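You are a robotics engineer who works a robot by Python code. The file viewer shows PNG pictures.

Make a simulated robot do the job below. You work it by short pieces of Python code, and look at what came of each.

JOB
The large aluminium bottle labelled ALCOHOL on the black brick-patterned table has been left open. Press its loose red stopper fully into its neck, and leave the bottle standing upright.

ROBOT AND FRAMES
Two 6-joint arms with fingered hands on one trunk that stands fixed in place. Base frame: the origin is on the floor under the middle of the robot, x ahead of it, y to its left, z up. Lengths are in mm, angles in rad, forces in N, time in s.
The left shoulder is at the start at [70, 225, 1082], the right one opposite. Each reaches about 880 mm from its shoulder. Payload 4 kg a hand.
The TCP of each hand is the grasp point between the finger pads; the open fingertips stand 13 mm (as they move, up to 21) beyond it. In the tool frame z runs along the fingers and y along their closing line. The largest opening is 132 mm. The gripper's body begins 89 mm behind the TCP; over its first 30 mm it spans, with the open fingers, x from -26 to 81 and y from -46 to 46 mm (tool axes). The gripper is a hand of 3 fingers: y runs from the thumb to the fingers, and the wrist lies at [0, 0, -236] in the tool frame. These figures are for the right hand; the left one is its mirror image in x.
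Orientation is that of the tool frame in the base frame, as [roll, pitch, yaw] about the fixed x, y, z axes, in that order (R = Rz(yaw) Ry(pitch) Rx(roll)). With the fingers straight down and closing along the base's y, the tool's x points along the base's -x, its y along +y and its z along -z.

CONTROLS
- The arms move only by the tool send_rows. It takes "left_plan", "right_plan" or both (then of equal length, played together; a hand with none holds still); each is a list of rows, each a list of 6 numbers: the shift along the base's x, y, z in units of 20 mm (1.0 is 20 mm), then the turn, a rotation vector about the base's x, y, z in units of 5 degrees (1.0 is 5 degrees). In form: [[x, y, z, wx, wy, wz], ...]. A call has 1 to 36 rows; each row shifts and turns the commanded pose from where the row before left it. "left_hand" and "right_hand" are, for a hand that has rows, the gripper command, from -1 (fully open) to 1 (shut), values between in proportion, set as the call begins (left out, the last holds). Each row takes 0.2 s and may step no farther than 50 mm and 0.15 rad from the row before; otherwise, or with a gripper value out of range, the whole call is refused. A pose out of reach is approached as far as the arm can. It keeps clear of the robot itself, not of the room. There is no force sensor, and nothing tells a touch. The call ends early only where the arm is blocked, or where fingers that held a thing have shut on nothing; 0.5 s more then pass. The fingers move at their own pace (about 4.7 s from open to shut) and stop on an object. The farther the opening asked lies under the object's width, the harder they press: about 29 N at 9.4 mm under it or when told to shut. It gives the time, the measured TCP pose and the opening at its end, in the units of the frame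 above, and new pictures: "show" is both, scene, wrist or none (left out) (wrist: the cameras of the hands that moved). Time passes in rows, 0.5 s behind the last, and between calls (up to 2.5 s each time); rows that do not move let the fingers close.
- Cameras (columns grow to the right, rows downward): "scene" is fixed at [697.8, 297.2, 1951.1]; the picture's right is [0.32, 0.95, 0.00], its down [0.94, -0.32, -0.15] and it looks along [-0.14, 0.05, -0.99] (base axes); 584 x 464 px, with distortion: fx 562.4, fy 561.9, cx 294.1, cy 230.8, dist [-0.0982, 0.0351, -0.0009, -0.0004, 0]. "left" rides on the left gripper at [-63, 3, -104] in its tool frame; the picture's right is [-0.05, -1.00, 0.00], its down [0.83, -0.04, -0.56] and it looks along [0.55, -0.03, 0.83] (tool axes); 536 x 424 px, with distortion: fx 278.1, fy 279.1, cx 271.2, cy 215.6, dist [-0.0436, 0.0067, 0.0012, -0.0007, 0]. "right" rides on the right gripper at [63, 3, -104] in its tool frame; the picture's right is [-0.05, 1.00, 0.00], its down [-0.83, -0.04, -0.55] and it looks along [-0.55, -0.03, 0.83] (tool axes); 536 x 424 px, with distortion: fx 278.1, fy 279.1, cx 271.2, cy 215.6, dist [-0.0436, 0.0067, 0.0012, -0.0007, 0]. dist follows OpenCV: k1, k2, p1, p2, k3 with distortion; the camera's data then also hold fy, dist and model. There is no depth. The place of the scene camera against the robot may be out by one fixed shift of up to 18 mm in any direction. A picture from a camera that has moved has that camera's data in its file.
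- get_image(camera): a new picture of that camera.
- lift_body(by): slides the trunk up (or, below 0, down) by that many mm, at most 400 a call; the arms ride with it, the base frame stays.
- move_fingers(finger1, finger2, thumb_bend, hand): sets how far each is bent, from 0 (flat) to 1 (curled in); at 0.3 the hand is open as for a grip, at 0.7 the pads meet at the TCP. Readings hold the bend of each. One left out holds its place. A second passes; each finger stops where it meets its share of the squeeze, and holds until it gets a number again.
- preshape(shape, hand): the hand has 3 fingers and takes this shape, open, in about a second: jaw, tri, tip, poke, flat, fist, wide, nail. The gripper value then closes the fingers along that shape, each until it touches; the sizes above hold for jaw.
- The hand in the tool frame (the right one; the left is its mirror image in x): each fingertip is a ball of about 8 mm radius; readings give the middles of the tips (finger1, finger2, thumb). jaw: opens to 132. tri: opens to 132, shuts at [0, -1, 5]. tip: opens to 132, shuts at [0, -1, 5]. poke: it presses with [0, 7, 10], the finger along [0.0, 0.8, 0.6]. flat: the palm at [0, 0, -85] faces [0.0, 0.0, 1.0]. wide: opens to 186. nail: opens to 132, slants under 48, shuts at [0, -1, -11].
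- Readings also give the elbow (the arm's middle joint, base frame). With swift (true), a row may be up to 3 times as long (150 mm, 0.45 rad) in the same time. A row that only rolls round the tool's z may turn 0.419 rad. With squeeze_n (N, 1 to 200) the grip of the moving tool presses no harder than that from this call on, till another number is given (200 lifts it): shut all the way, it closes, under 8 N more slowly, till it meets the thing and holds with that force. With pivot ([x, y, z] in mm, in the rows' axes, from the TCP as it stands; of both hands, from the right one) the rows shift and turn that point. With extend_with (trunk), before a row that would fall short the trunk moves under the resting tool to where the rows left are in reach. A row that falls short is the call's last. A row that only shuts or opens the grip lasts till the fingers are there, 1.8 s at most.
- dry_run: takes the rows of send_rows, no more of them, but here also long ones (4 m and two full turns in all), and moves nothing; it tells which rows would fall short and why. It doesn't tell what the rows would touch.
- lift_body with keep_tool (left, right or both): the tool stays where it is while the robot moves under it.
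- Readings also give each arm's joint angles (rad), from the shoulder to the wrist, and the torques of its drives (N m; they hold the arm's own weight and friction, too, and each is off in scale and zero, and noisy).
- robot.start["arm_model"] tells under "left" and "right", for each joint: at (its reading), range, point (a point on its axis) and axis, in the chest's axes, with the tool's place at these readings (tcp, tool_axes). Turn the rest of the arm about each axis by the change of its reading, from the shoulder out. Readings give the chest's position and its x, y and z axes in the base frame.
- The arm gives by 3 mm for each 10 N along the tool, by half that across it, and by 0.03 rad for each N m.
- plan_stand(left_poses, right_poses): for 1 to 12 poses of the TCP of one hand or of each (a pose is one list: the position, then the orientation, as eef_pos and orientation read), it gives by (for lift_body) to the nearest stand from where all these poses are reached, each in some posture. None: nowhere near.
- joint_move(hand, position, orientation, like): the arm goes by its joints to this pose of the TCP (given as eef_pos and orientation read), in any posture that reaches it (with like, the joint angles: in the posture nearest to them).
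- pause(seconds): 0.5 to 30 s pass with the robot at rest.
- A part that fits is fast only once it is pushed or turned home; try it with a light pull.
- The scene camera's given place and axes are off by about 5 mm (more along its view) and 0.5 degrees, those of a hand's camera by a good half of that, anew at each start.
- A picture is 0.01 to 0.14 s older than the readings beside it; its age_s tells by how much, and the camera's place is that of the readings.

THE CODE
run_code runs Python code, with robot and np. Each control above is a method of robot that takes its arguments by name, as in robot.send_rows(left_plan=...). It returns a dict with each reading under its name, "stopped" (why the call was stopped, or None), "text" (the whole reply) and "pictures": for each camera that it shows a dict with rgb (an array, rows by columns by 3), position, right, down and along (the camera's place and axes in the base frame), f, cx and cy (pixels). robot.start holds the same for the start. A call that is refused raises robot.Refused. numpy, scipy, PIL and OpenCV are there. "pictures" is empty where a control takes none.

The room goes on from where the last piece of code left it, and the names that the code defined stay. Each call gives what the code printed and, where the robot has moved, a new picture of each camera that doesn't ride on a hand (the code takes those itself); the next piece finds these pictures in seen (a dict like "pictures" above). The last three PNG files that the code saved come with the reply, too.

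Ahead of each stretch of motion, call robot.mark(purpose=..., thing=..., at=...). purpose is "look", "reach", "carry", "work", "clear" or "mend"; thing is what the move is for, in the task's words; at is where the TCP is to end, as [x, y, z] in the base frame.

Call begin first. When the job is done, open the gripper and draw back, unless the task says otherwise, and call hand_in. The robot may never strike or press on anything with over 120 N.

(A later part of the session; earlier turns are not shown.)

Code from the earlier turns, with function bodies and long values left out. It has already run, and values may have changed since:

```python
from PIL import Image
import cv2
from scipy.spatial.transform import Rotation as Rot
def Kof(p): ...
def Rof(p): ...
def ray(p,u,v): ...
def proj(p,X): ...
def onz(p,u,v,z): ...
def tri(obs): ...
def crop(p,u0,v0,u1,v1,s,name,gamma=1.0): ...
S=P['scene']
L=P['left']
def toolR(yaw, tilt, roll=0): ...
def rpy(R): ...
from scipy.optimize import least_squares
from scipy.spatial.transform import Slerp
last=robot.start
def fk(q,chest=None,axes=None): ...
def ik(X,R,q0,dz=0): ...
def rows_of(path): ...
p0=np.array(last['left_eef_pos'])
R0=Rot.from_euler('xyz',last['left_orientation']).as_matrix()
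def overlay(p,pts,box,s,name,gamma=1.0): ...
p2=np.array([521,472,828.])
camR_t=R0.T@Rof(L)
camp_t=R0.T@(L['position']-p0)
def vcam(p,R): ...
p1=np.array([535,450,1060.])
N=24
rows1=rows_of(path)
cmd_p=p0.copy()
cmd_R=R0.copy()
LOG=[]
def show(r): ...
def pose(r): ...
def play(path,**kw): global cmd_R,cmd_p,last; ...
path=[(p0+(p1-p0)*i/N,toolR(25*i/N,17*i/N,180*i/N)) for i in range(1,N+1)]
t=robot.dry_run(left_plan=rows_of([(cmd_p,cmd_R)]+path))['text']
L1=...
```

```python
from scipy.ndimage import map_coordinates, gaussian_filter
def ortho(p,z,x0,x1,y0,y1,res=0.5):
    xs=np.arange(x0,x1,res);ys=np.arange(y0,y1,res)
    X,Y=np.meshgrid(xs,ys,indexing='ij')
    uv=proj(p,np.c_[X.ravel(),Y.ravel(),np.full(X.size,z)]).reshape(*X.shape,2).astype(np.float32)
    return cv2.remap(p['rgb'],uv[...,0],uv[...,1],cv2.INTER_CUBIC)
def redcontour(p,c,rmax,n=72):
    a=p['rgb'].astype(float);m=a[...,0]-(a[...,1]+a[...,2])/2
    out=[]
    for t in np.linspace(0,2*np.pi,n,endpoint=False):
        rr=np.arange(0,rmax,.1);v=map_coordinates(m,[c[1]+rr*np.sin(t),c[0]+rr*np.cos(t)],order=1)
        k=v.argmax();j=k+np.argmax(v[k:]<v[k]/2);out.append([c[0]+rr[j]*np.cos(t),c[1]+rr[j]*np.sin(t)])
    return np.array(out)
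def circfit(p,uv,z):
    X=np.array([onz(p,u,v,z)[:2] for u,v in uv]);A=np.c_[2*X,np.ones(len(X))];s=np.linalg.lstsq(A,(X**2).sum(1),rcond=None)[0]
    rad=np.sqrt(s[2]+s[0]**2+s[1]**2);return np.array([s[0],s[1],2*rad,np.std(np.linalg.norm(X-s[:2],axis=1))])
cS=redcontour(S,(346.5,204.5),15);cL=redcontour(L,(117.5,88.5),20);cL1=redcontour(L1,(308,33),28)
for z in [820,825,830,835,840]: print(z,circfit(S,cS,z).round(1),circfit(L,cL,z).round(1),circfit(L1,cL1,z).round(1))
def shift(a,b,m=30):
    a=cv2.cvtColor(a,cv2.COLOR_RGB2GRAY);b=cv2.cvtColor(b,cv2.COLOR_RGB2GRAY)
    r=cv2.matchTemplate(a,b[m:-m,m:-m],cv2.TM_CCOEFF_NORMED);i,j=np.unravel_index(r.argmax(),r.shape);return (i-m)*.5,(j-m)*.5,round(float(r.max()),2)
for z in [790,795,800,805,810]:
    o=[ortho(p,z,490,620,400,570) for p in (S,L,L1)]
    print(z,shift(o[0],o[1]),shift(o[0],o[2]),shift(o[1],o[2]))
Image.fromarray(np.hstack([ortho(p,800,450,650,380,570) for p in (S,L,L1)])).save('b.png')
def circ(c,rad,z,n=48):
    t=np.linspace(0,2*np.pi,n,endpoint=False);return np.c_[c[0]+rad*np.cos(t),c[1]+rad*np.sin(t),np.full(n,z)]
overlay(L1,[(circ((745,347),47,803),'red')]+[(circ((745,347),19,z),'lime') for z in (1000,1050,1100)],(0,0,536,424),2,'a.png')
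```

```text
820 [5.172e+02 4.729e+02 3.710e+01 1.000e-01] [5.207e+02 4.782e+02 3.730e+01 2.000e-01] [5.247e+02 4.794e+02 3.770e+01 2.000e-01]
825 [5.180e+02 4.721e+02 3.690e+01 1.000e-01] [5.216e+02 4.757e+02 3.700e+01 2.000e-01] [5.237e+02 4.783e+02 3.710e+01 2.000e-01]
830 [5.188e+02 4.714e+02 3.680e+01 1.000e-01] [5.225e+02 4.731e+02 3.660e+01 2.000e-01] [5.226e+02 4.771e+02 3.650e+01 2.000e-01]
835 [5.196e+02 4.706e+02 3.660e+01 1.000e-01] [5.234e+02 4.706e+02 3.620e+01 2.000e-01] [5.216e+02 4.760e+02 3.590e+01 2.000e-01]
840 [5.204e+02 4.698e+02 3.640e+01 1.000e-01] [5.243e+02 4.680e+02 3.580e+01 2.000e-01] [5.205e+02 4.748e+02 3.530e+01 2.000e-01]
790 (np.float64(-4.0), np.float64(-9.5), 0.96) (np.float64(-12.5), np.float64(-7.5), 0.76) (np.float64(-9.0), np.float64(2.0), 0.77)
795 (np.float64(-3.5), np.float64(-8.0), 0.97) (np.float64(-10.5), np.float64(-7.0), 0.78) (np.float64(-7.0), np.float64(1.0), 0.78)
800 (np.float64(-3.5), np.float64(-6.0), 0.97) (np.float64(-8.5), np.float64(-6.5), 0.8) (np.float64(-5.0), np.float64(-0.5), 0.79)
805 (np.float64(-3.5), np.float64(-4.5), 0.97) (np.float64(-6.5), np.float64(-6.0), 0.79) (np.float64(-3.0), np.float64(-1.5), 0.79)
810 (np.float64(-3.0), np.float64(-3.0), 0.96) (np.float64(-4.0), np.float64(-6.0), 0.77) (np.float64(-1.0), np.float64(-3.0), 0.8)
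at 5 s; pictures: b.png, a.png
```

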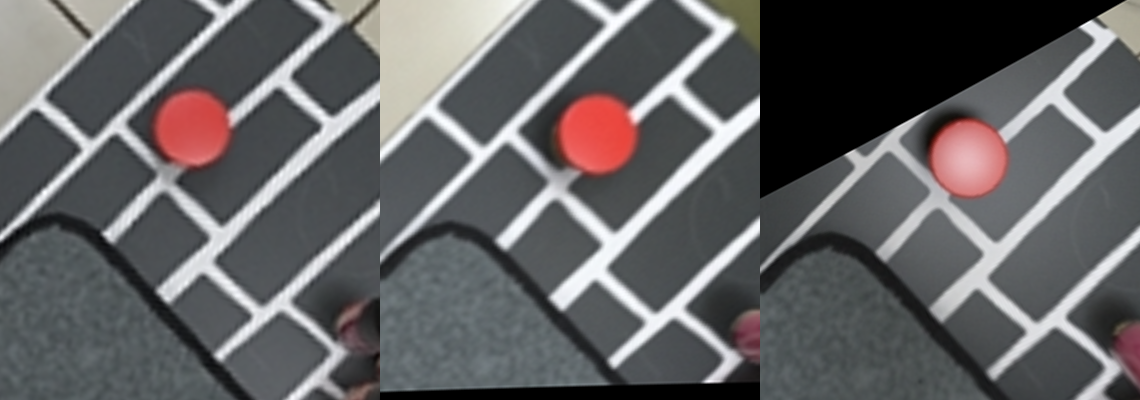

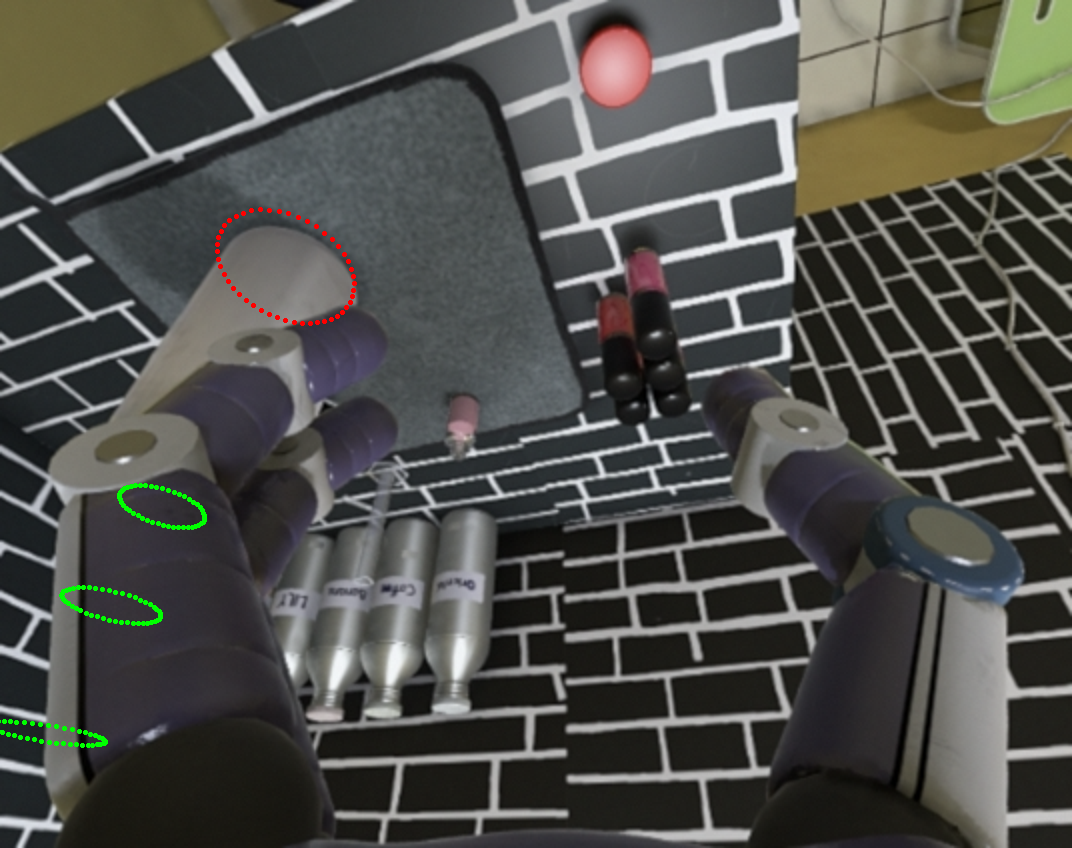

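```python
np.set_printoptions(suppress=True,linewidth=150)
pa=cmd_p.copy();pb=np.array([506,468,872.]);n=9
path=[]
for i in range(1,n+1):
    s=i/n;sz=1-(1-s)**1.3
    p=pa+(pb-pa)*np.array([s**1.8,s,sz])
    path.append((p,toolR(25,17+4*s**1.5,180)))
q=last['left_joint angles']
for p,R in path:
    q,e=ik(p,R,q);print(p.round(),q.round(2),round(e,2))
t=robot.dry_run(left_plan=rows_of([(cmd_p,cmd_R)]+path))['text'];print(t)
for z in [1000,1030,1060,1100]: print(z,robot.plan_stand(left_poses=[[753,354,z]+list(rpy(toolR(11,21,180)))])['text'])
if 'every row' in t:
    r=play(path)
    L2=r['pictures']['left'];crop(L2,0,0,536,424,2,'a.png')
```

```text
[ 534.  452. 1033.] [ 2.9   0.64  0.    1.64 -0.81 -1.02 -1.03] 0.0
[ 533.  454. 1008.] [ 2.89  0.68  0.    1.68 -0.88 -0.97 -0.98] 0.0
[531. 456. 983.] [ 2.87  0.72  0.    1.73 -0.96 -0.93 -0.92] 0.0
[528. 458. 960.] [ 2.86  0.77  0.    1.77 -1.04 -0.89 -0.87] 0.0
[525. 460. 938.] [ 2.84  0.81  0.    1.8  -1.13 -0.86 -0.81] 0.0
[521. 462. 917.] [ 2.83  0.86  0.    1.84 -1.23 -0.84 -0.75] 0.0
[517. 464. 899.] [ 2.81  0.92  0.    1.87 -1.32 -0.83 -0.69] 0.0
[512. 466. 883.] [ 2.81  0.97  0.    1.9  -1.42 -0.83 -0.64] 0.0
[506. 468. 872.] [ 2.82  1.03  0.    1.92 -1.51 -0.85 -0.6 ] 0.0
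every row is in reach
left fingertips at the last pose, as now bent (base frame): [[515.0, 422.0, 863.0], [536.0, 432.0, 872.0], [487.0, 509.0, 868.0]]
1000 by: None
1030 by: None
1060 by: 200.0
1100 by: None
stopped None
time 8.2
left_eef_pos [506.5, 466.5, 872.8]
left_orientation [-3.138, -0.358, 0.435]
left_opening 72.8
left_bend [0.48, 0.48, 0.48]
left_fingertips [[-11.9, 43.6, 4.6], [12.0, 43.2, 5.4], [-0.6, -46.2, 4.0]]
left_joint angles [2.965, 1.201, 0.0, 1.99, -1.623, -1.026, -0.588]
left_joint torques [5.48, -14.24, -0.9, -2.04, -0.16, 0.36, 0.06]
chest position [19.9, 0.4, 1081.5]
err [ 0.5 -1.5  0.8] [-0.03  0.52 -0.  ]
at 8 s; pictures: scene, a.png
```

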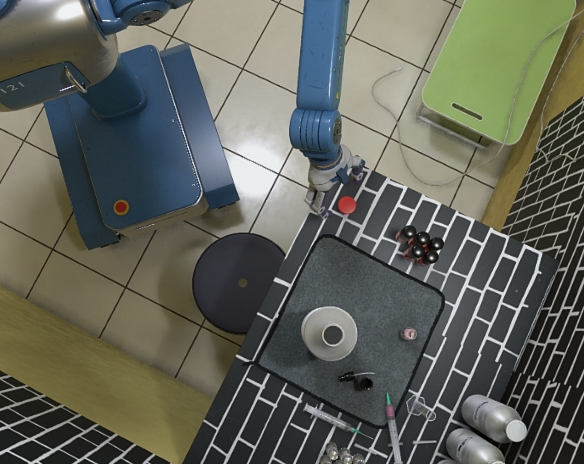

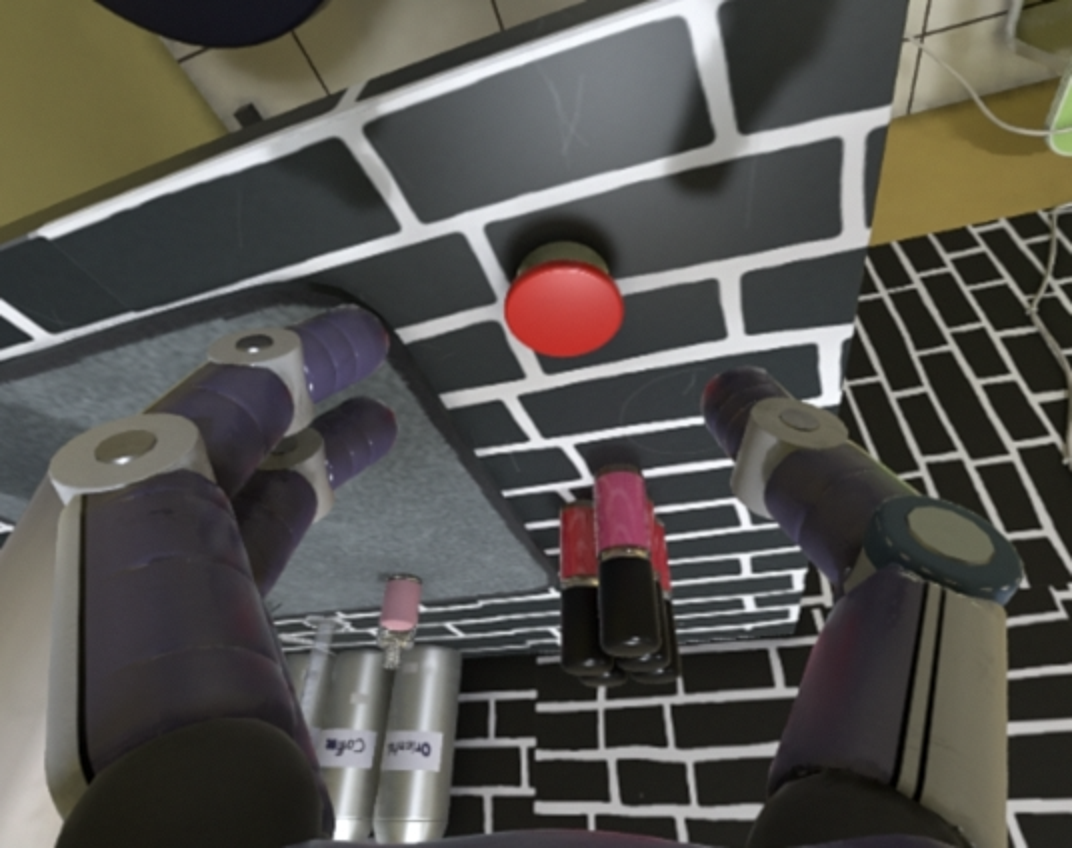

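```python
def avgpic(cam,n=6):
    ps=[robot.get_image(camera=cam)['pictures'][cam] for _ in range(n)]
    p=dict(ps[-1]);p['rgb']=np.mean([x['rgb'] for x in ps],0).round().astype(np.uint8);return p
L2=avgpic('left');print(L2['position'],L2['along'])
crop(L2,240,105,325,190,12,'a.png',0.7)
cL2=redcontour(L2,(282,154),40)
for z in [815,820,825,830,835]: print(z,circfit(L,cL,z).round(1),circfit(L1,cL1,z).round(1),circfit(L2,cL2,z).round(1))
for z in [795,800,805,810]:
    o=[ortho(p,z,485,590,420,540) for p in (L,L1,L2)]
    print(z,shift(o[0],o[1]),shift(o[0],o[2]),shift(o[1],o[2]))
print(last['text'])
```

```text
[421.1 422.6 946.8] [ 0.7218  0.3703 -0.5847]
815 [519.8 480.8  37.7   0.2] [525.8 480.6  38.3   0.2] [524.5 482.2  38.3   0.4]
820 [520.7 478.2  37.3   0.2] [524.7 479.4  37.7   0.2] [520.6 479.9  36.8   0.3]
825 [521.6 475.7  37.    0.2] [523.7 478.3  37.1   0.2] [516.7 477.7  35.4   0.3]
830 [522.5 473.1  36.6   0.2] [522.6 477.1  36.5   0.2] [512.7 475.4  33.9   0.3]
835 [523.4 470.6  36.2   0.2] [521.6 476.   35.9   0.2] [508.8 473.1  32.5   0.3]
795 (np.float64(-7.0), np.float64(0.5), 0.69) (np.float64(-6.5), np.float64(-1.0), 0.87) (np.float64(0.5), np.float64(-1.5), 0.65)
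800 (np.float64(-5.0), np.float64(-1.0), 0.7) (np.float64(-1.5), np.float64(-2.0), 0.86) (np.float64(3.5), np.float64(-1.0), 0.72)
805 (np.float64(-3.0), np.float64(-2.0), 0.71) (np.float64(3.5), np.float64(-2.5), 0.8) (np.float64(6.0), np.float64(0.0), 0.76)
810 (np.float64(-1.0), np.float64(-3.5), 0.72) (np.float64(9.0), np.float64(-2.5), 0.73) (np.float64(9.5), np.float64(1.0), 0.74)
time: 8.2
left_eef_pos: [506.5, 466.5, 872.8]
left_orientation: [-3.138, -0.358, 0.435]
left_opening: 72.8
left_shape: jaw
left_bend: [0.48, 0.48, 0.48]
left_fingertips: [[-11.9, 43.6, 4.6], [12.0, 43.2, 5.4], [-0.6, -46.2, 4.0]]
left_joint angles: [2.965, 1.201, 0.0, 1.99, -1.623, -1.026, -0.588]
left_joint torques: [5.48, -14.24, -0.9, -2.04, -0.16, 0.36, 0.06]
left_elbow: [118.3, 525.1, 1190.6]
right_eef_pos: [548.7, -225.4, 1243.0]
right_orientation: [3.141, -0.005, -3.141]
right_opening: 132.1
right_shape: jaw
right_bend: [0.3, 0.3, 0.3]
right_fingertips: [[12.7, 74.0, 4.8], [-12.1, 74.4, 4.3], [0.0, -74.7, 4.1]]
right_joint angles: [2.723, 0.0, 0.0, 0.841, 0.0, -1.866, -1.571]
right_joint torques: [11.68, 0.2, -0.04, -5.6, -0.06, 0.12, -0.04]
right_elbow: [231.8, -225.0, 1365.8]
left joints allow a turn about the tool's z of: [2.269, -3.491]
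trunk travel left (down, up): [-615.0, 225.0]
chest position: [19.9, 0.4, 1081.5]
chest axes: [[0.9998, 0.0, -0.0189], [0.0, 1.0, -0.0002], [0.0189, 0.0002, 0.9998]]
at 8 s; pictures: a.png
```

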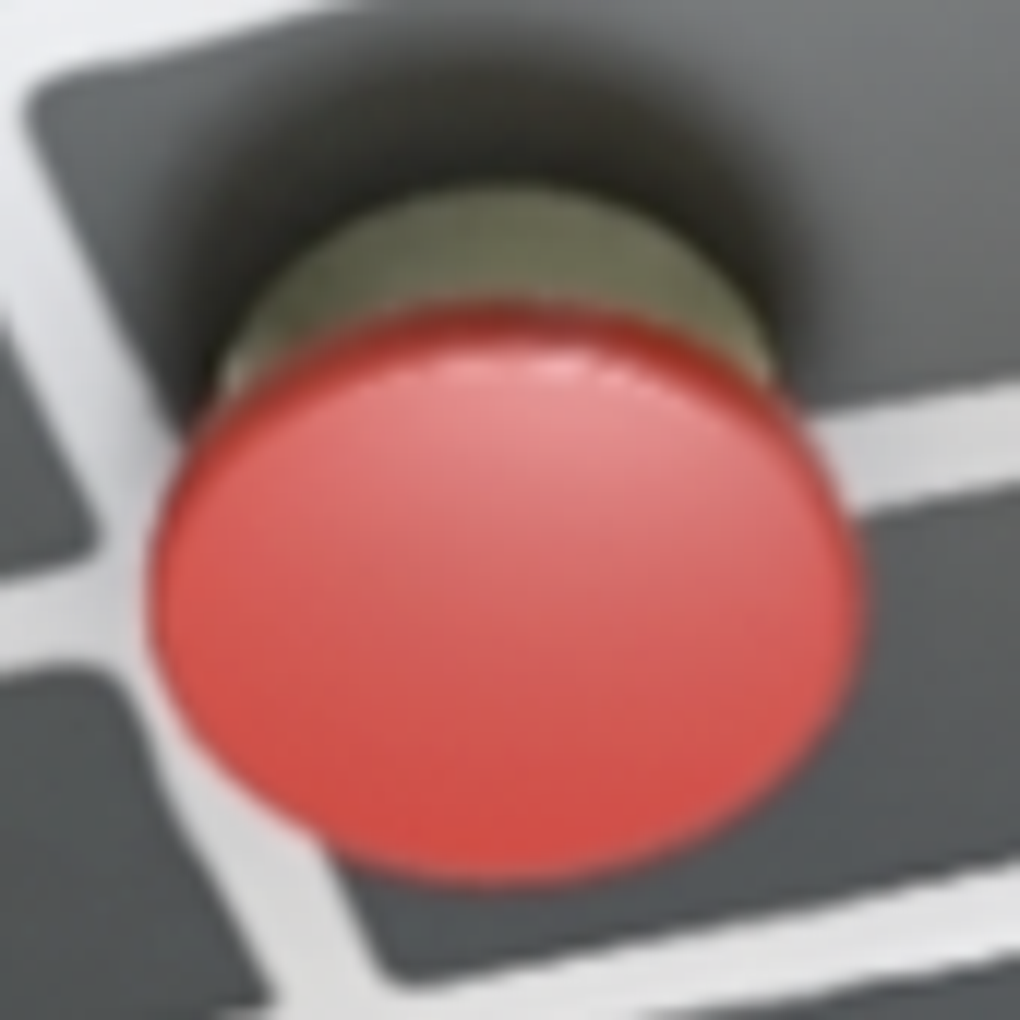

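```python
for r in [robot.start]+LOG:
    p,R=pose(r);pm,Rm,pts,ax=fk(r['left_joint angles'],r['chest position'],r['chest axes'])
    print((p-pm).round(1),(R.T@(p-pm)).round(1),np.degrees(Rot.from_matrix(R@Rm.T).as_rotvec()).round(2),(np.array(r['left_elbow'])-pts[3]).round(1), np.linalg.norm(p-236*R[:,2]-pts[1]).round(1),np.linalg.norm(pts[5]-pts[1]).round(1))
for z in [1000,1020,1040,1060]:
    print(z,[(t,robot.plan_stand(left_poses=[[753,354,z]+list(rpy(toolR(11,t,180)))])['text']) for t in [12,15,18,20,22,24,26,30]])
```

```text
[ 22.6   0.5 -10.7] [-22.6   0.5  10.6] [-0.09  1.04 -0.05] [1.7 0.5 1.1] 598.4 584.0
[22.3  0.1 -9.5] [16.8  9.3 14.8] [-0.07  0.97 -0.04] [-0.2 -0.3  1.1] 496.5 478.8
[17.5 -0.  -9.4] [11.6  7.5 14.3] [ 0.07  1.06 -0.03] [-0.8 -1.  -0.8] 417.0 398.8
1000 [(12, 'by: None'), (15, 'by: None'), (18, 'by: None'), (20, 'by: None'), (22, 'by: 100.0'), (24, 'by: 100.0'), (26, 'by: 100.0'), (30, 'by: 100.0')]
1020 [(12, 'by: None'), (15, 'by: None'), (18, 'by: None'), (20, 'by: None'), (22, 'by: 100.0'), (24, 'by: 100.0'), (26, 'by: 100.0'), (30, 'by: 100.0')]
1040 [(12, 'by: None'), (15, 'by: None'), (18, 'by: None'), (20, 'by: None'), (22, 'by: 100.0'), (24, 'by: 100.0'), (26, 'by: 100.0'), (30, 'by: 100.0')]
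1060 [(12, 'by: None'), (15, 'by: None'), (18, 'by: None'), (20, 'by: None'), (22, 'by: 200.0'), (24, 'by: 200.0'), (26, 'by: 200.0'), (30, 'by: 200.0')]
at 8 s; pictures: scene
```

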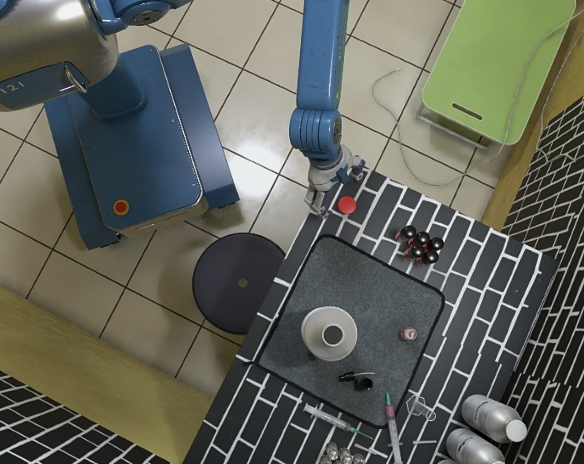

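```python
def interp(pa,Ra,pb,Rb,n):
    sl=Slerp([0,1],Rot.from_matrix([Ra,Rb]))
    return [(np.array(pa)+(np.array(pb,float)-pa)*i/n,sl(i/n).as_matrix()) for i in range(1,n+1)]
for t in [0,4,6,8,10,12,14,16,18]:
    pth=interp(cmd_p,cmd_R,[753,354,850],toolR(11,t,180),12)
    print(t,robot.dry_run(left_plan=rows_of([(cmd_p,cmd_R)]+pth))['text'].split('\n')[0])
```

```text
0 left hand would fall short: row 11, 12 (row 11: the arm is stretched; short by 21.0 mm and 0.035 rad; no clear posture reaches the last pose from here; it does with the tool turned by [0.105, -0.506, 0.0] rad about the base axes; with extend_with the robot looks for a place from which the rows are in reach)
4 left hand would fall short: row 11, 12 (row 11: the arm is stretched; short by 9.0 mm and 0.017 rad; no clear posture reaches the last pose from here; it does with the tool turned by [0.105, -0.506, 0.0] rad about the base axes; with extend_with the robot looks for a place from which the rows are in reach)
6 left hand would fall short: row 12 (row 12: the arm is stretched; short by 24.0 mm and 0.035 rad; no clear posture reaches the last pose from here; it does with the tool turned by [0.436, -0.297, 0.035] rad about the base axes; with extend_with the robot looks for a place from which the rows are in reach)
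8 left hand would fall short: row 12 (row 12: the arm is stretched; short by 18.0 mm and 0.017 rad; no clear posture reaches the last pose from here; it does with the tool turned by [0.436, -0.297, 0.052] rad about the base axes; with extend_with the robot looks for a place from which the rows are in reach)
10 left hand would fall short: row 12 (row 12: the arm is stretched; short by 9.0 mm and 0.017 rad; no clear posture reaches the last pose from here; it does with the tool turned by [0.052, -0.262, 0.0] rad about the base axes; with extend_with the robot looks for a place from which the rows are in reach)
12 every row is in reach
14 every row is in reach
16 every row is in reach
18 every row is in reach
at 8 s; pictures: scene
```

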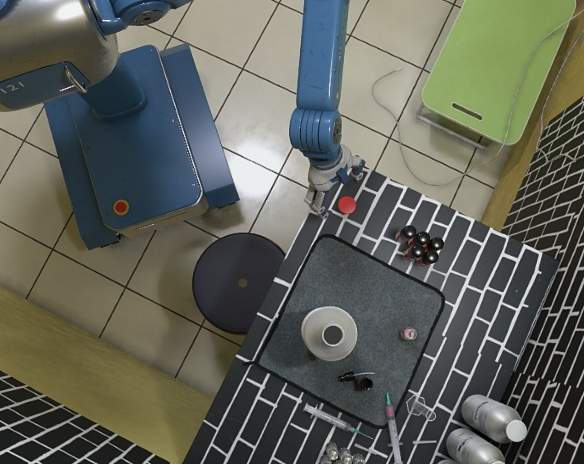

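```python
S2=avgpic('scene',8)
views={'L':(L,pose(robot.start)),'L1':(L1,pose(LOG[0])),'L2':(L2,pose(LOG[1]))}
for k,(p,(X,R)) in views.items(): print(k,(R.T@(p['position']-X)).round(2),np.degrees(Rot.from_matrix(R.T@Rof(p)@camR_t.T).as_rotvec()).round(3))
Z0=802;x0,x1,y0,y1=390,1000,150,900;res=1.0
def polymask(shape,polys,inv=False):
    m=np.zeros(shape[:2],np.uint8)
    for pl in polys: cv2.fillPoly(m,[np.array(pl,np.int32)],255)
    return 255-m if inv else m
fingmask=[[(15,424),(15,225),(100,165),(185,145),(205,215),(150,290),(175,424)],[(365,424),(400,300),(360,255),(345,190),(380,178),(460,235),(520,270),(510,424)]]
masks={'S':polymask(S['rgb'].shape,[[(333,192),(360,192),(360,218),(333,218)],[(390,220),(450,225),(450,270),(390,270)],[(325,228),(452,290),(388,436),(245,365)]],True),
 'L':polymask(L['rgb'].shape,[[(100,70),(137,70),(137,106),(100,106)],[(0,0),(66,0),(66,35),(0,35)]],True),
 'L1':polymask(L['rgb'].shape,fingmask+[[(285,5),(332,5),(332,60),(285,60)],[(292,120),(350,120),(350,215),(292,215)],[(130,105),(185,130),(185,260),(40,260)],[(130,220),(255,220),(255,424),(130,424)]],True),
 'L2':polymask(L['rgb'].shape,fingmask+[[(247,112),(317,112),(317,183),(247,183)],[(275,228),(342,228),(342,345),(275,345)],[(0,280),(235,280),(235,424),(0,424)]],True)}
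tablepoly=np.array([onz(S,u,v,Z0)[:2] for u,v in [(340,160),(545,260),(470,440),(200,440)]])
def prep(p,mask):
    g=cv2.cvtColor(ortho(p,Z0,x0,x1,y0,y1,res),cv2.COLOR_RGB2GRAY).astype(np.float32)
    q=dict(p);q['rgb']=mask;m=ortho(q,Z0,x0,x1,y0,y1,res)>250
    xs=np.arange(x0,x1,res);ys=np.arange(y0,y1,res);X,Y=np.meshgrid(xs,ys,indexing='ij')
    D=np.dstack([X,Y,np.full(X.shape,Z0)])-p['position'];cosang=(D@p['along'])/np.linalg.norm(D,axis=2)
    return g,m&(cosang>0.55)&(-D[...,2]/np.linalg.norm(D,axis=2)>0.45)
O={'S':prep(S,masks['S'])}
for k in views: O[k]=prep(views[k][0],masks[k])
tm=polymask(O['S'][0].shape,[[((y-y0)/res,(x-x0)/res) for x,y in tablepoly]])
valid=cv2.erode((O['S'][1]&(tm>0)).astype(np.uint8),np.ones((21,21),np.uint8))
F=cv2.goodFeaturesToTrack(cv2.GaussianBlur(O['S'][0],(0,0),1.5),400,0.1,18,mask=valid,blockSize=13)[:,0].astype(int)
def match(k,j,i,h=13,m=14):
    g,mk=O[k];T=O['S'][0][i-h:i+h+1,j-h:j+h+1]
    if i-h-m<0 or j-h-m<0 or i+h+m>=g.shape[0] or j+h+m>=g.shape[1]: return None
    r=cv2.matchTemplate(cv2.GaussianBlur(g[i-h-m:i+h+m+1,j-h-m:j+h+m+1],(0,0),1),T,cv2.TM_CCOEFF_NORMED)
    a,b=np.unravel_index(r.argmax(),r.shape)
    if r.max()<0.88 or min(a,b)==0 or max(a,b)==2*m: return None
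    ii,jj=i+a-m,j+b-m
    if not mk[ii-h:ii+h+1,jj-h:jj+h+1].all(): return None
    w=r[a-1:a+2,b-1:b+2];gx=np.array([w[2,1]-w[0,1],w[1,2]-w[1,0]])/2
    H=np.array([[w[2,1]+w[0,1]-2*w[1,1],(w[2,2]+w[0,0]-w[0,2]-w[2,0])/4],[0,w[1,2]+w[1,0]-2*w[1,1]]]);H[1,0]=H[0,1]
    d=-np.linalg.solve(H,gx)
    if np.abs(d).max()>1.2: return None
    return proj(views[k][0],[x0+(ii+d[0])*res,y0+(jj+d[1])*res,Z0])[0]
def getM():
    M={}
    for k in views:
        M[k]=[]
        for j,i in F:
            uv=match(k,j,i)
            if uv is not None: M[k].append(np.r_[proj(S,[x0+i*res,y0+j*res,Z0])[0],uv])
        M[k]=np.array(M[k]);print(k,len(M[k]))
    return M
M=getM()
def adj(p,d):
    q=dict(p);R=Rof(p);Rn=R@Rot.from_rotvec(np.radians(d[3:6])).as_matrix()
    q.update(position=p['position']+R@d[:3],right=Rn[:,0],down=Rn[:,1],along=Rn[:,2]);return q
def rays(p,uv):
    n=cv2.undistortPointsIter(np.array(uv,float).reshape(-1,1,2),Kof(p),np.array(p['dist'],float),None,None,(3,50,1e-9))[:,0]
    return np.c_[n,np.ones(len(n))]@Rof(p).T
def onzs(p,uv,z):
    d=rays(p,uv);return p['position']+d*((z-p['position'][2])/d[:,2])[:,None]
def resid(v):
    Sa=adj(S,v[:6]);out=[v[:3]/10,v[3:6]/.5,v[6:9]/2.5,v[9:12]/.3]
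    for n,k in enumerate(views):
        e=v[13+6*n:19+6*n];out+=[e[:3]/.3,e[3:]/.06]
        if len(M[k])==0: continue
        pa=adj(adj(views[k][0],v[6:12]),e)
        out.append(((onzs(Sa,M[k][:,:2],v[12])-onzs(pa,M[k][:,2:],v[12]))[:,:2]/.4).ravel())
    return np.concatenate(out)
v0=np.zeros(13+6*len(views));v0[12]=Z0
sol=least_squares(resid,v0,loss='soft_l1');v=sol.x
sd=np.sqrt(np.diag(np.linalg.inv(sol.jac.T@sol.jac)))
print(v.round(2));print(sd[:13].round(2),np.std(sol.fun))
def sph(p,c,rad):
    d=c-p['position'];D=np.linalg.norm(d);d/=D;a=np.cross(d,[0,0,1]);a/=np.linalg.norm(a);b=np.cross(d,a);t=np.linspace(0,6.28,40)[:,None]
    return c+rad/np.sqrt(1-(rad/D)**2)*(np.cos(t)*a+np.sin(t)*b)
X,R=pose(last);tp=X+np.array(last['left_fingertips'])@R.T
La=adj(L2,v[6:12])
overlay(La,[(sph(La,c,8),'lime') for c in tp],(120,110,420,270),4,'a.png',0.7)
overlay(L2,[(sph(L2,c,8),'lime') for c in tp],(120,110,420,270),4,'b.png',0.7)
```

```text
L [ -63.49    1.97 -104.47] [0. 0. 0.]
L1 [ -64.78    4.77 -104.24] [ 0.179 -0.033 -0.1  ]
L2 [ -63.93    3.45 -102.94] [ 0.107 -0.08   0.015]
L 7
L1 12
L2 3
[  1.8   -0.78  -6.71  -0.3    0.32  -0.06  -0.57  -1.86  -1.17   0.04  -0.02   0.36 794.71  -0.01   0.01  -0.03   0.    -0.01  -0.     0.08  -0.05
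   0.07   0.01   0.02   0.02  -0.09   0.02  -0.05  -0.01  -0.01  -0.  ]
[5.59 5.2  4.77 0.25 0.28 0.26 1.08 2.19 2.22 0.09 0.2  0.2  2.99] 0.31964065558852256
at 8 s; pictures: a.png, b.png
```

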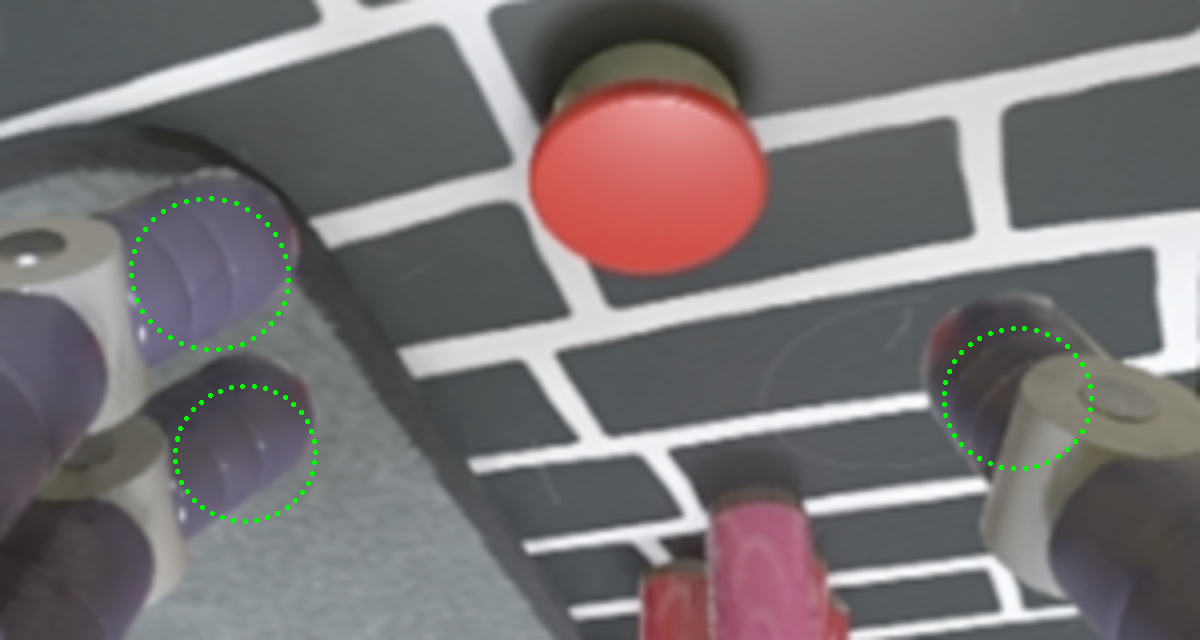

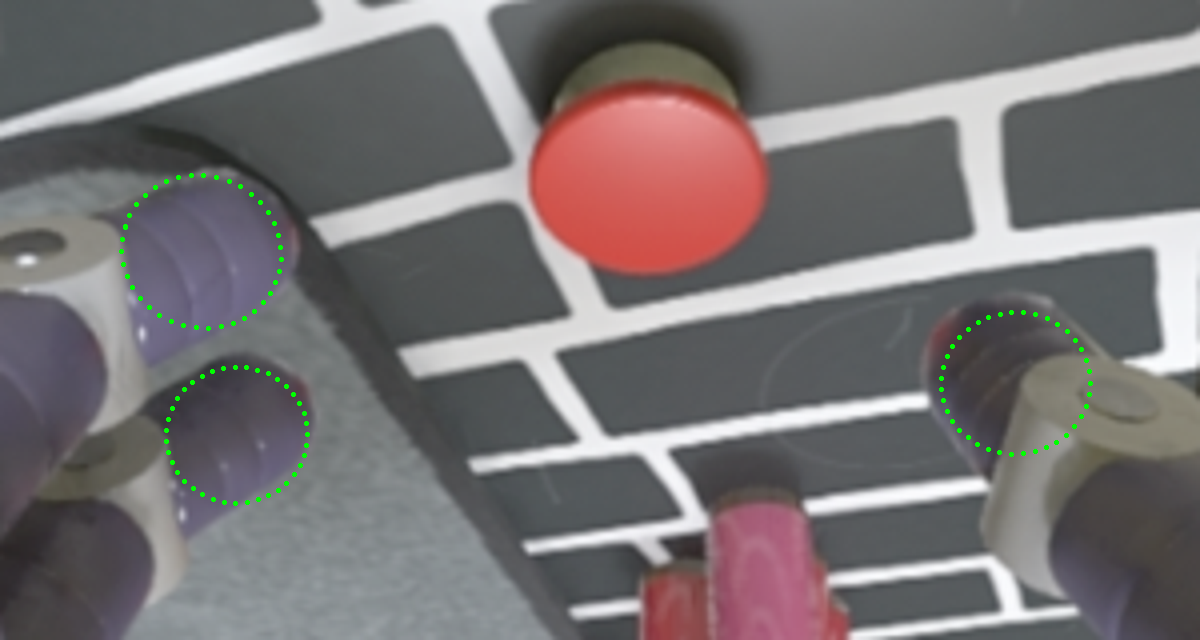

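```python
print(len(F))
ims=[]
for k in O:
    g=np.dstack([O[k][0]]*3).clip(0,255).astype(np.uint8);g[~O[k][1]]//=np.array([1,3,3],np.uint8)
    for j,i in F: cv2.circle(g,(int(j),int(i)),2,(0,255,0),-1)
    ims.append(g)
Image.fromarray(np.vstack([np.hstack(ims[:2]),np.hstack(ims[2:])])).save('a.png')
print(LOG[1]['pictures']['left']['position'],L2['position'])
```

```text
43
[421.1 422.6 946.8] [421.1 422.6 946.8]
at 8 s; pictures: a.png
```

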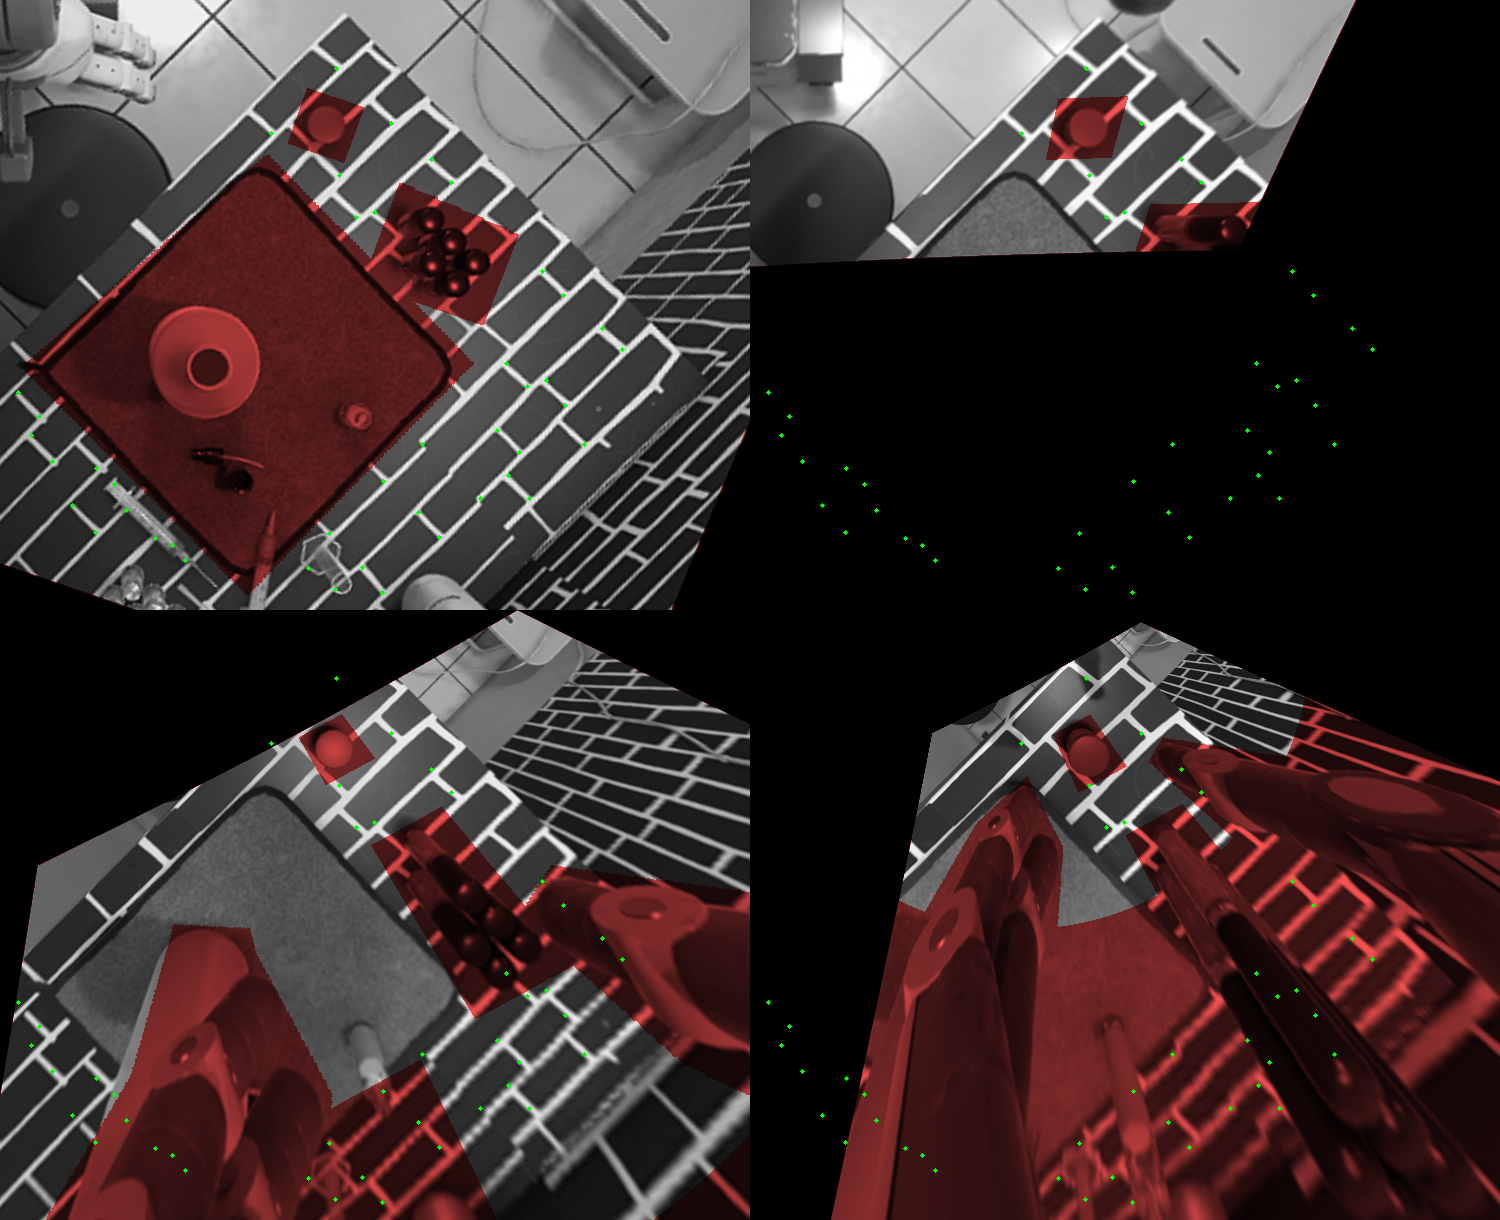

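```python
from scipy.ndimage import uniform_filter
def gray(p):
    a=p['rgb'].astype(np.float32)/255
    return (a**2.2).mean(2)
def samp(p,img,Xw):
    uv=proj(p,Xw.reshape(-1,3)).reshape(*Xw.shape[:-1],2).astype(np.float32)
    return cv2.remap(img,uv[...,0],uv[...,1],cv2.INTER_LINEAR)
tablepoly=np.array([onz(S,u,v,Z0)[:2] for u,v in [(339,158),(545,260),(470,440),(200,440)]])
Smask=polymask(S['rgb'].shape,[[(339,157),(535,255),(450,400),(400,400),(300,400),(285,440),(198,440)]])&polymask(S['rgb'].shape,[[(335,194),(358,194),(358,216),(335,216)],[(393,222),(447,230),(447,268),(393,268)],[(322,231),(448,291),(386,432),(249,363)]],True)
def densematch(v,sig=2.0):
    Sa=adj(S,v[:6]);z=v[12]
    xs=np.arange(x0,x1,1.);ys=np.arange(y0,y1,1.);X,Y=np.meshgrid(xs,ys,indexing='ij');W=np.dstack([X,Y,np.full(X.shape,z)])
    gs=gaussian_filter(samp(Sa,gray(S),W),sig);ms=samp(Sa,Smask,W)>250
    out={}
    for n,k in enumerate(views):
        pa=adj(adj(views[k][0],v[6:12]),v[13+6*n:19+6*n])
        g=gaussian_filter(samp(pa,gray(pa),W),sig);D=W-pa['position'];Dn=np.linalg.norm(D,axis=2)
        m=(samp(pa,masks[k],W)>250)&ms&((D@pa['along'])/Dn>.55)&(-D[...,2]/Dn>.45)
        gi,gj=np.gradient(g);lst=[];h=6
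        for i in range(12,len(xs)-12,8):
            for j in range(12,len(ys)-12,8):
                if not m[i-h-2:i+h+3,j-h-2:j+h+3].all(): continue
                sl=np.s_[i-h:i+h+1,j-h:j+h+1]
                T=gs[sl].ravel();I=g[sl].ravel()
                if T.std()<.06 or gs[i,j]<0.5*T.max(): continue
                A=np.c_[gi[sl].ravel(),gj[sl].ravel()];B=np.c_[T,np.ones(len(T))]
                Pm=lambda a:a-B@np.linalg.lstsq(B,a,rcond=None)[0]
                A2=Pm(A)/I.std();I2=Pm(I)/I.std();H=A2.T@A2/len(T)
                d=-np.linalg.solve(H+1e-3*np.eye(2),A2.T@I2/len(T))
                if np.std(I2+A2@d)>.3: continue
                w,U=np.linalg.eigh(H);Wt=(U*np.sqrt(np.maximum(w-2e-3,0)/0.1)).T
                lst.append(np.r_[proj(Sa,W[i,j])[0],proj(pa,W[i,j]+[d[0],d[1],0])[0],Wt.ravel()])
        out[k]=np.array(lst)
    return out
def resid(v):
    Sa=adj(S,v[:6]);out=[v[:3]/10,v[3:6]/.5,(v[6:9]-MP)/MS,v[9:12]/.3]
    for n,k in enumerate(views):
        e=v[13+6*n:19+6*n];out+=[e[:3]/.7,e[3:]/.1]
        if len(M[k])==0: continue
        pa=adj(adj(views[k][0],v[6:12]),e)
        d=(onzs(Sa,M[k][:,:2],v[12])-onzs(pa,M[k][:,2:4],v[12]))[:,:2]
        out.append((np.einsum('nij,nj->ni',M[k][:,4:].reshape(-1,2,2),d)/.3).ravel())
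    return np.concatenate(out)
MP=np.zeros(3);MS=np.array([1.5,1.5,2.5])
for it in range(4):
    M=densematch(v);sol=least_squares(resid,v,loss='soft_l1');v=sol.x
    print([len(M[k]) for k in M],np.std(sol.fun).round(2),v[:13].round(2))
print(v[13:].reshape(-1,6).round(2));print(np.sqrt(np.diag(np.linalg.inv(sol.jac.T@sol.jac)))[:13].round(2))
L2a=adj(adj(L2,v[6:12]),v[25:31]);print('cam height',L2a['position'],L2a['position'][2]-v[12])
def toolcam(p,d=np.zeros(6)):
    c=dict(p);Rc=camR_t;c.update(position=np.array([-63.,3,-104]),right=Rc[:,0],down=Rc[:,1],along=Rc[:,2]);return adj(c,d)
T0=toolcam(L);T2=toolcam(L2)
overlay(T0,[(sph(T0,np.array(c),8),'lime') for c in robot.start['left_fingertips']],(50,130,490,270),3,'a.png',0.6)
overlay(T2,[(sph(T2,np.array(c),8),'lime') for c in last['left_fingertips']],(50,130,490,270),3,'b.png',0.6)
```

```text
[59, 113, 36] 0.28 [ -1.99   1.81  -7.35  -0.14   0.51  -0.15   0.1   -1.02  -2.59  -0.02  -0.05   0.27 796.75]
[57, 111, 37] 0.29 [ -2.     1.56  -7.32  -0.15   0.51  -0.15   0.11  -1.01  -2.55  -0.01  -0.05   0.27 796.72]
[58, 111, 37] 0.29 [ -2.03   1.51  -7.35  -0.16   0.51  -0.15   0.11  -1.02  -2.54  -0.01  -0.05   0.27 796.69]
[58, 112, 37] 0.29 [ -1.79   1.55  -7.42  -0.15   0.5   -0.15   0.12  -1.02  -2.56  -0.01  -0.05   0.26 796.7 ]
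[[-0.02 -0.07 -0.11  0.01 -0.01 -0.02]
 [ 0.39 -0.26  0.32  0.01  0.04  0.06]
 [-0.33  0.13 -0.36 -0.02 -0.04 -0.01]]
[3.45 3.01 4.05 0.14 0.18 0.26 0.82 1.75 2.14 0.07 0.19 0.19 2.78]
cam height [418.62733753 421.08173789 947.79201268] 151.08994111950847
at 8 s; pictures: a.png, b.png
```

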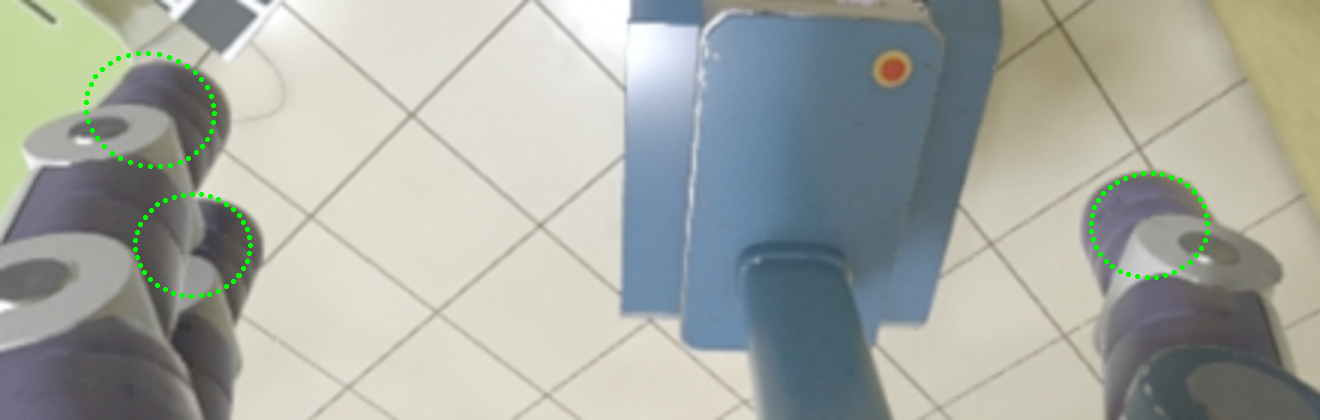

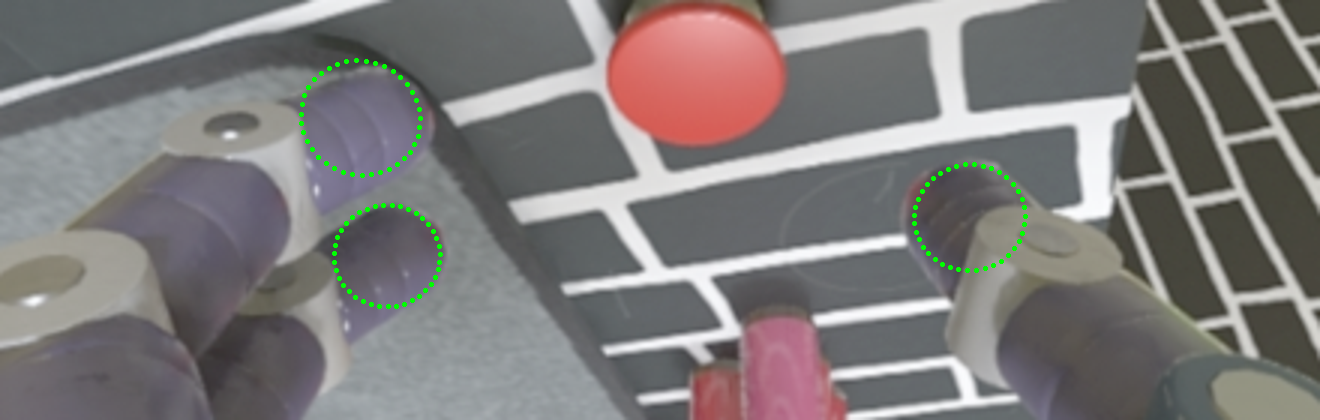

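```python
Sa=adj(S,v[:6]);L0a=adj(adj(L,v[6:12]),v[13:19]);L1a=adj(adj(L1,v[6:12]),v[19:25]);ZT=v[12]
def refine(p,uv,c,w=2.5,chan=None):
    a=p['rgb'].astype(float);out=[]
    for q in uv:
        d=(q-c)/np.linalg.norm(q-c);s=np.arange(-w,w,.1);pts=q+s[:,None]*d
        pr=np.array([map_coordinates(a[...,k],[pts[:,1],pts[:,0]],order=3) for k in range(3)])
        g=np.abs(np.gradient(np.array([.3,.59,.11] if chan is None else chan)@pr));out.append(pts[g.argmax()])
    return np.array(out)
cv=lambda pts:np.array(pts)/12+[240-.5,105-.5]
plug=refine(L2,cv([(245,325),(290,268),(350,222),(420,192),(500,181),(570,188),(640,215),(700,258),(750,318)]),np.array([281,140.]),1.5)
print('plug',circfit(L2a,plug,ZT).round(1))
fl=refine(L2,cL2,np.array([282,154.]),2,[1,0,0])
def cyl_res(p,uv,c,rad,z0,z1):
    zs=np.linspace(z0,z1,15);return np.min([np.linalg.norm(onzs(p,uv,z)[:,:2]-c,axis=1) for z in zs],0)-rad
def f(w):
    c=w[:2];return np.r_[cyl_res(L2a,fl,c,w[2],w[3],w[4])/.2,cyl_res(L1a,cL1,c,w[2]+w[6],w[3],w[4])/.6,cyl_res(L0a,cL,c,w[2]+w[7],w[3],w[4])/1.,cyl_res(Sa,cS,c,w[2]+w[8],w[3],w[4])/1.,(np.linalg.norm(onzs(L2a,plug,ZT)[:,:2]-c,axis=1)-w[5])/.2]
s=least_squares(f,[522,480,18.5,814,818,15,0,0,0]);w=s.x;print(w.round(2),np.std(s.fun),'heights',w[3:5]-ZT)
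overlay(L2a,[(circ(w[:2],w[2],w[3]),'cyan'),(circ(w[:2],w[2],w[4]),'lime'),(circ(w[:2],w[5],ZT),'yellow')],(240,105,325,190),12,'a.png',0.7)
for z in [1000,1030,1060]: print(onz(Sa,332.8,334.5,z))
```

```text
plug [524.8 482.   30.9   0.1]
[523.18 480.96  18.9  815.58 815.66  14.02   0.24  -0.04  -0.16] 1.3734330450622763 heights [18.88156746 18.95700927]
[ 754.27608279  354.05350679 1000.        ]
[ 752.5684555  352.1935472 1030.       ]
[ 750.86082821  350.33358761 1060.        ]
at 8 s; pictures: a.png
```

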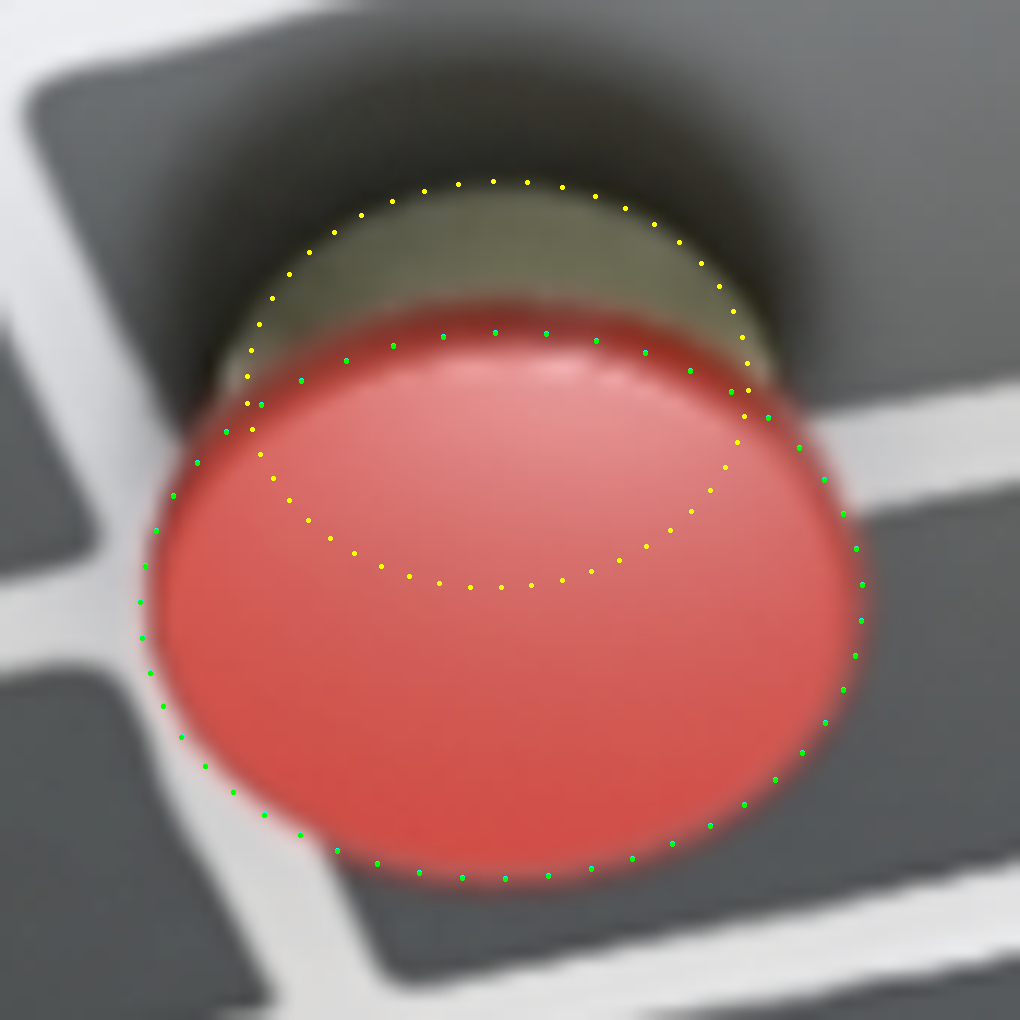

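```python
fl=cv([(500,293),(420,300),(340,322),(265,368),(200,440),(160,515),(146,590),(160,680),(205,755),(275,820),(360,862),(430,880),(500,886),(580,880),(660,860),(735,820),(800,765),(848,685),(864,600),(850,520),(812,440),(750,368),(670,322),(585,300)])
s=least_squares(f,[522,480,18.5,813,817,15,0,0,0]);w=s.x;print(w.round(2),np.std(s.fun),'heights',w[3:5]-ZT)
overlay(L2a,[(circ(w[:2],w[2],w[3]),'cyan'),(circ(w[:2],w[2],w[4]),'lime'),(circ(w[:2],w[5],ZT),'yellow')],(240,105,325,190),12,'a.png',0.7)
def truepose(p):
    Rc=Rof(p);R=Rc@camR_t.T;return p['position']-R@np.array([-63.,3,-104]),R
for p,r in [(L,robot.start),(L1,LOG[0]),(L2,LOG[1])]: print(truepose(p)[0].round(1),r['left_eef_pos'])
```

```text
[523.16 481.14  18.61 812.15 816.3   14.07   0.2   -0.44  -0.14] 0.5790205312255048 heights [15.45148611 19.5939649 ]
[ 547.3  224.7 1206.9] [546.8, 225.7, 1206.4]
[ 536.8  446.9 1058.4] [537.9, 448.9, 1058.7]
[506.1 466.  871.4] [506.5, 466.5, 872.8]
at 8 s; pictures: a.png
```

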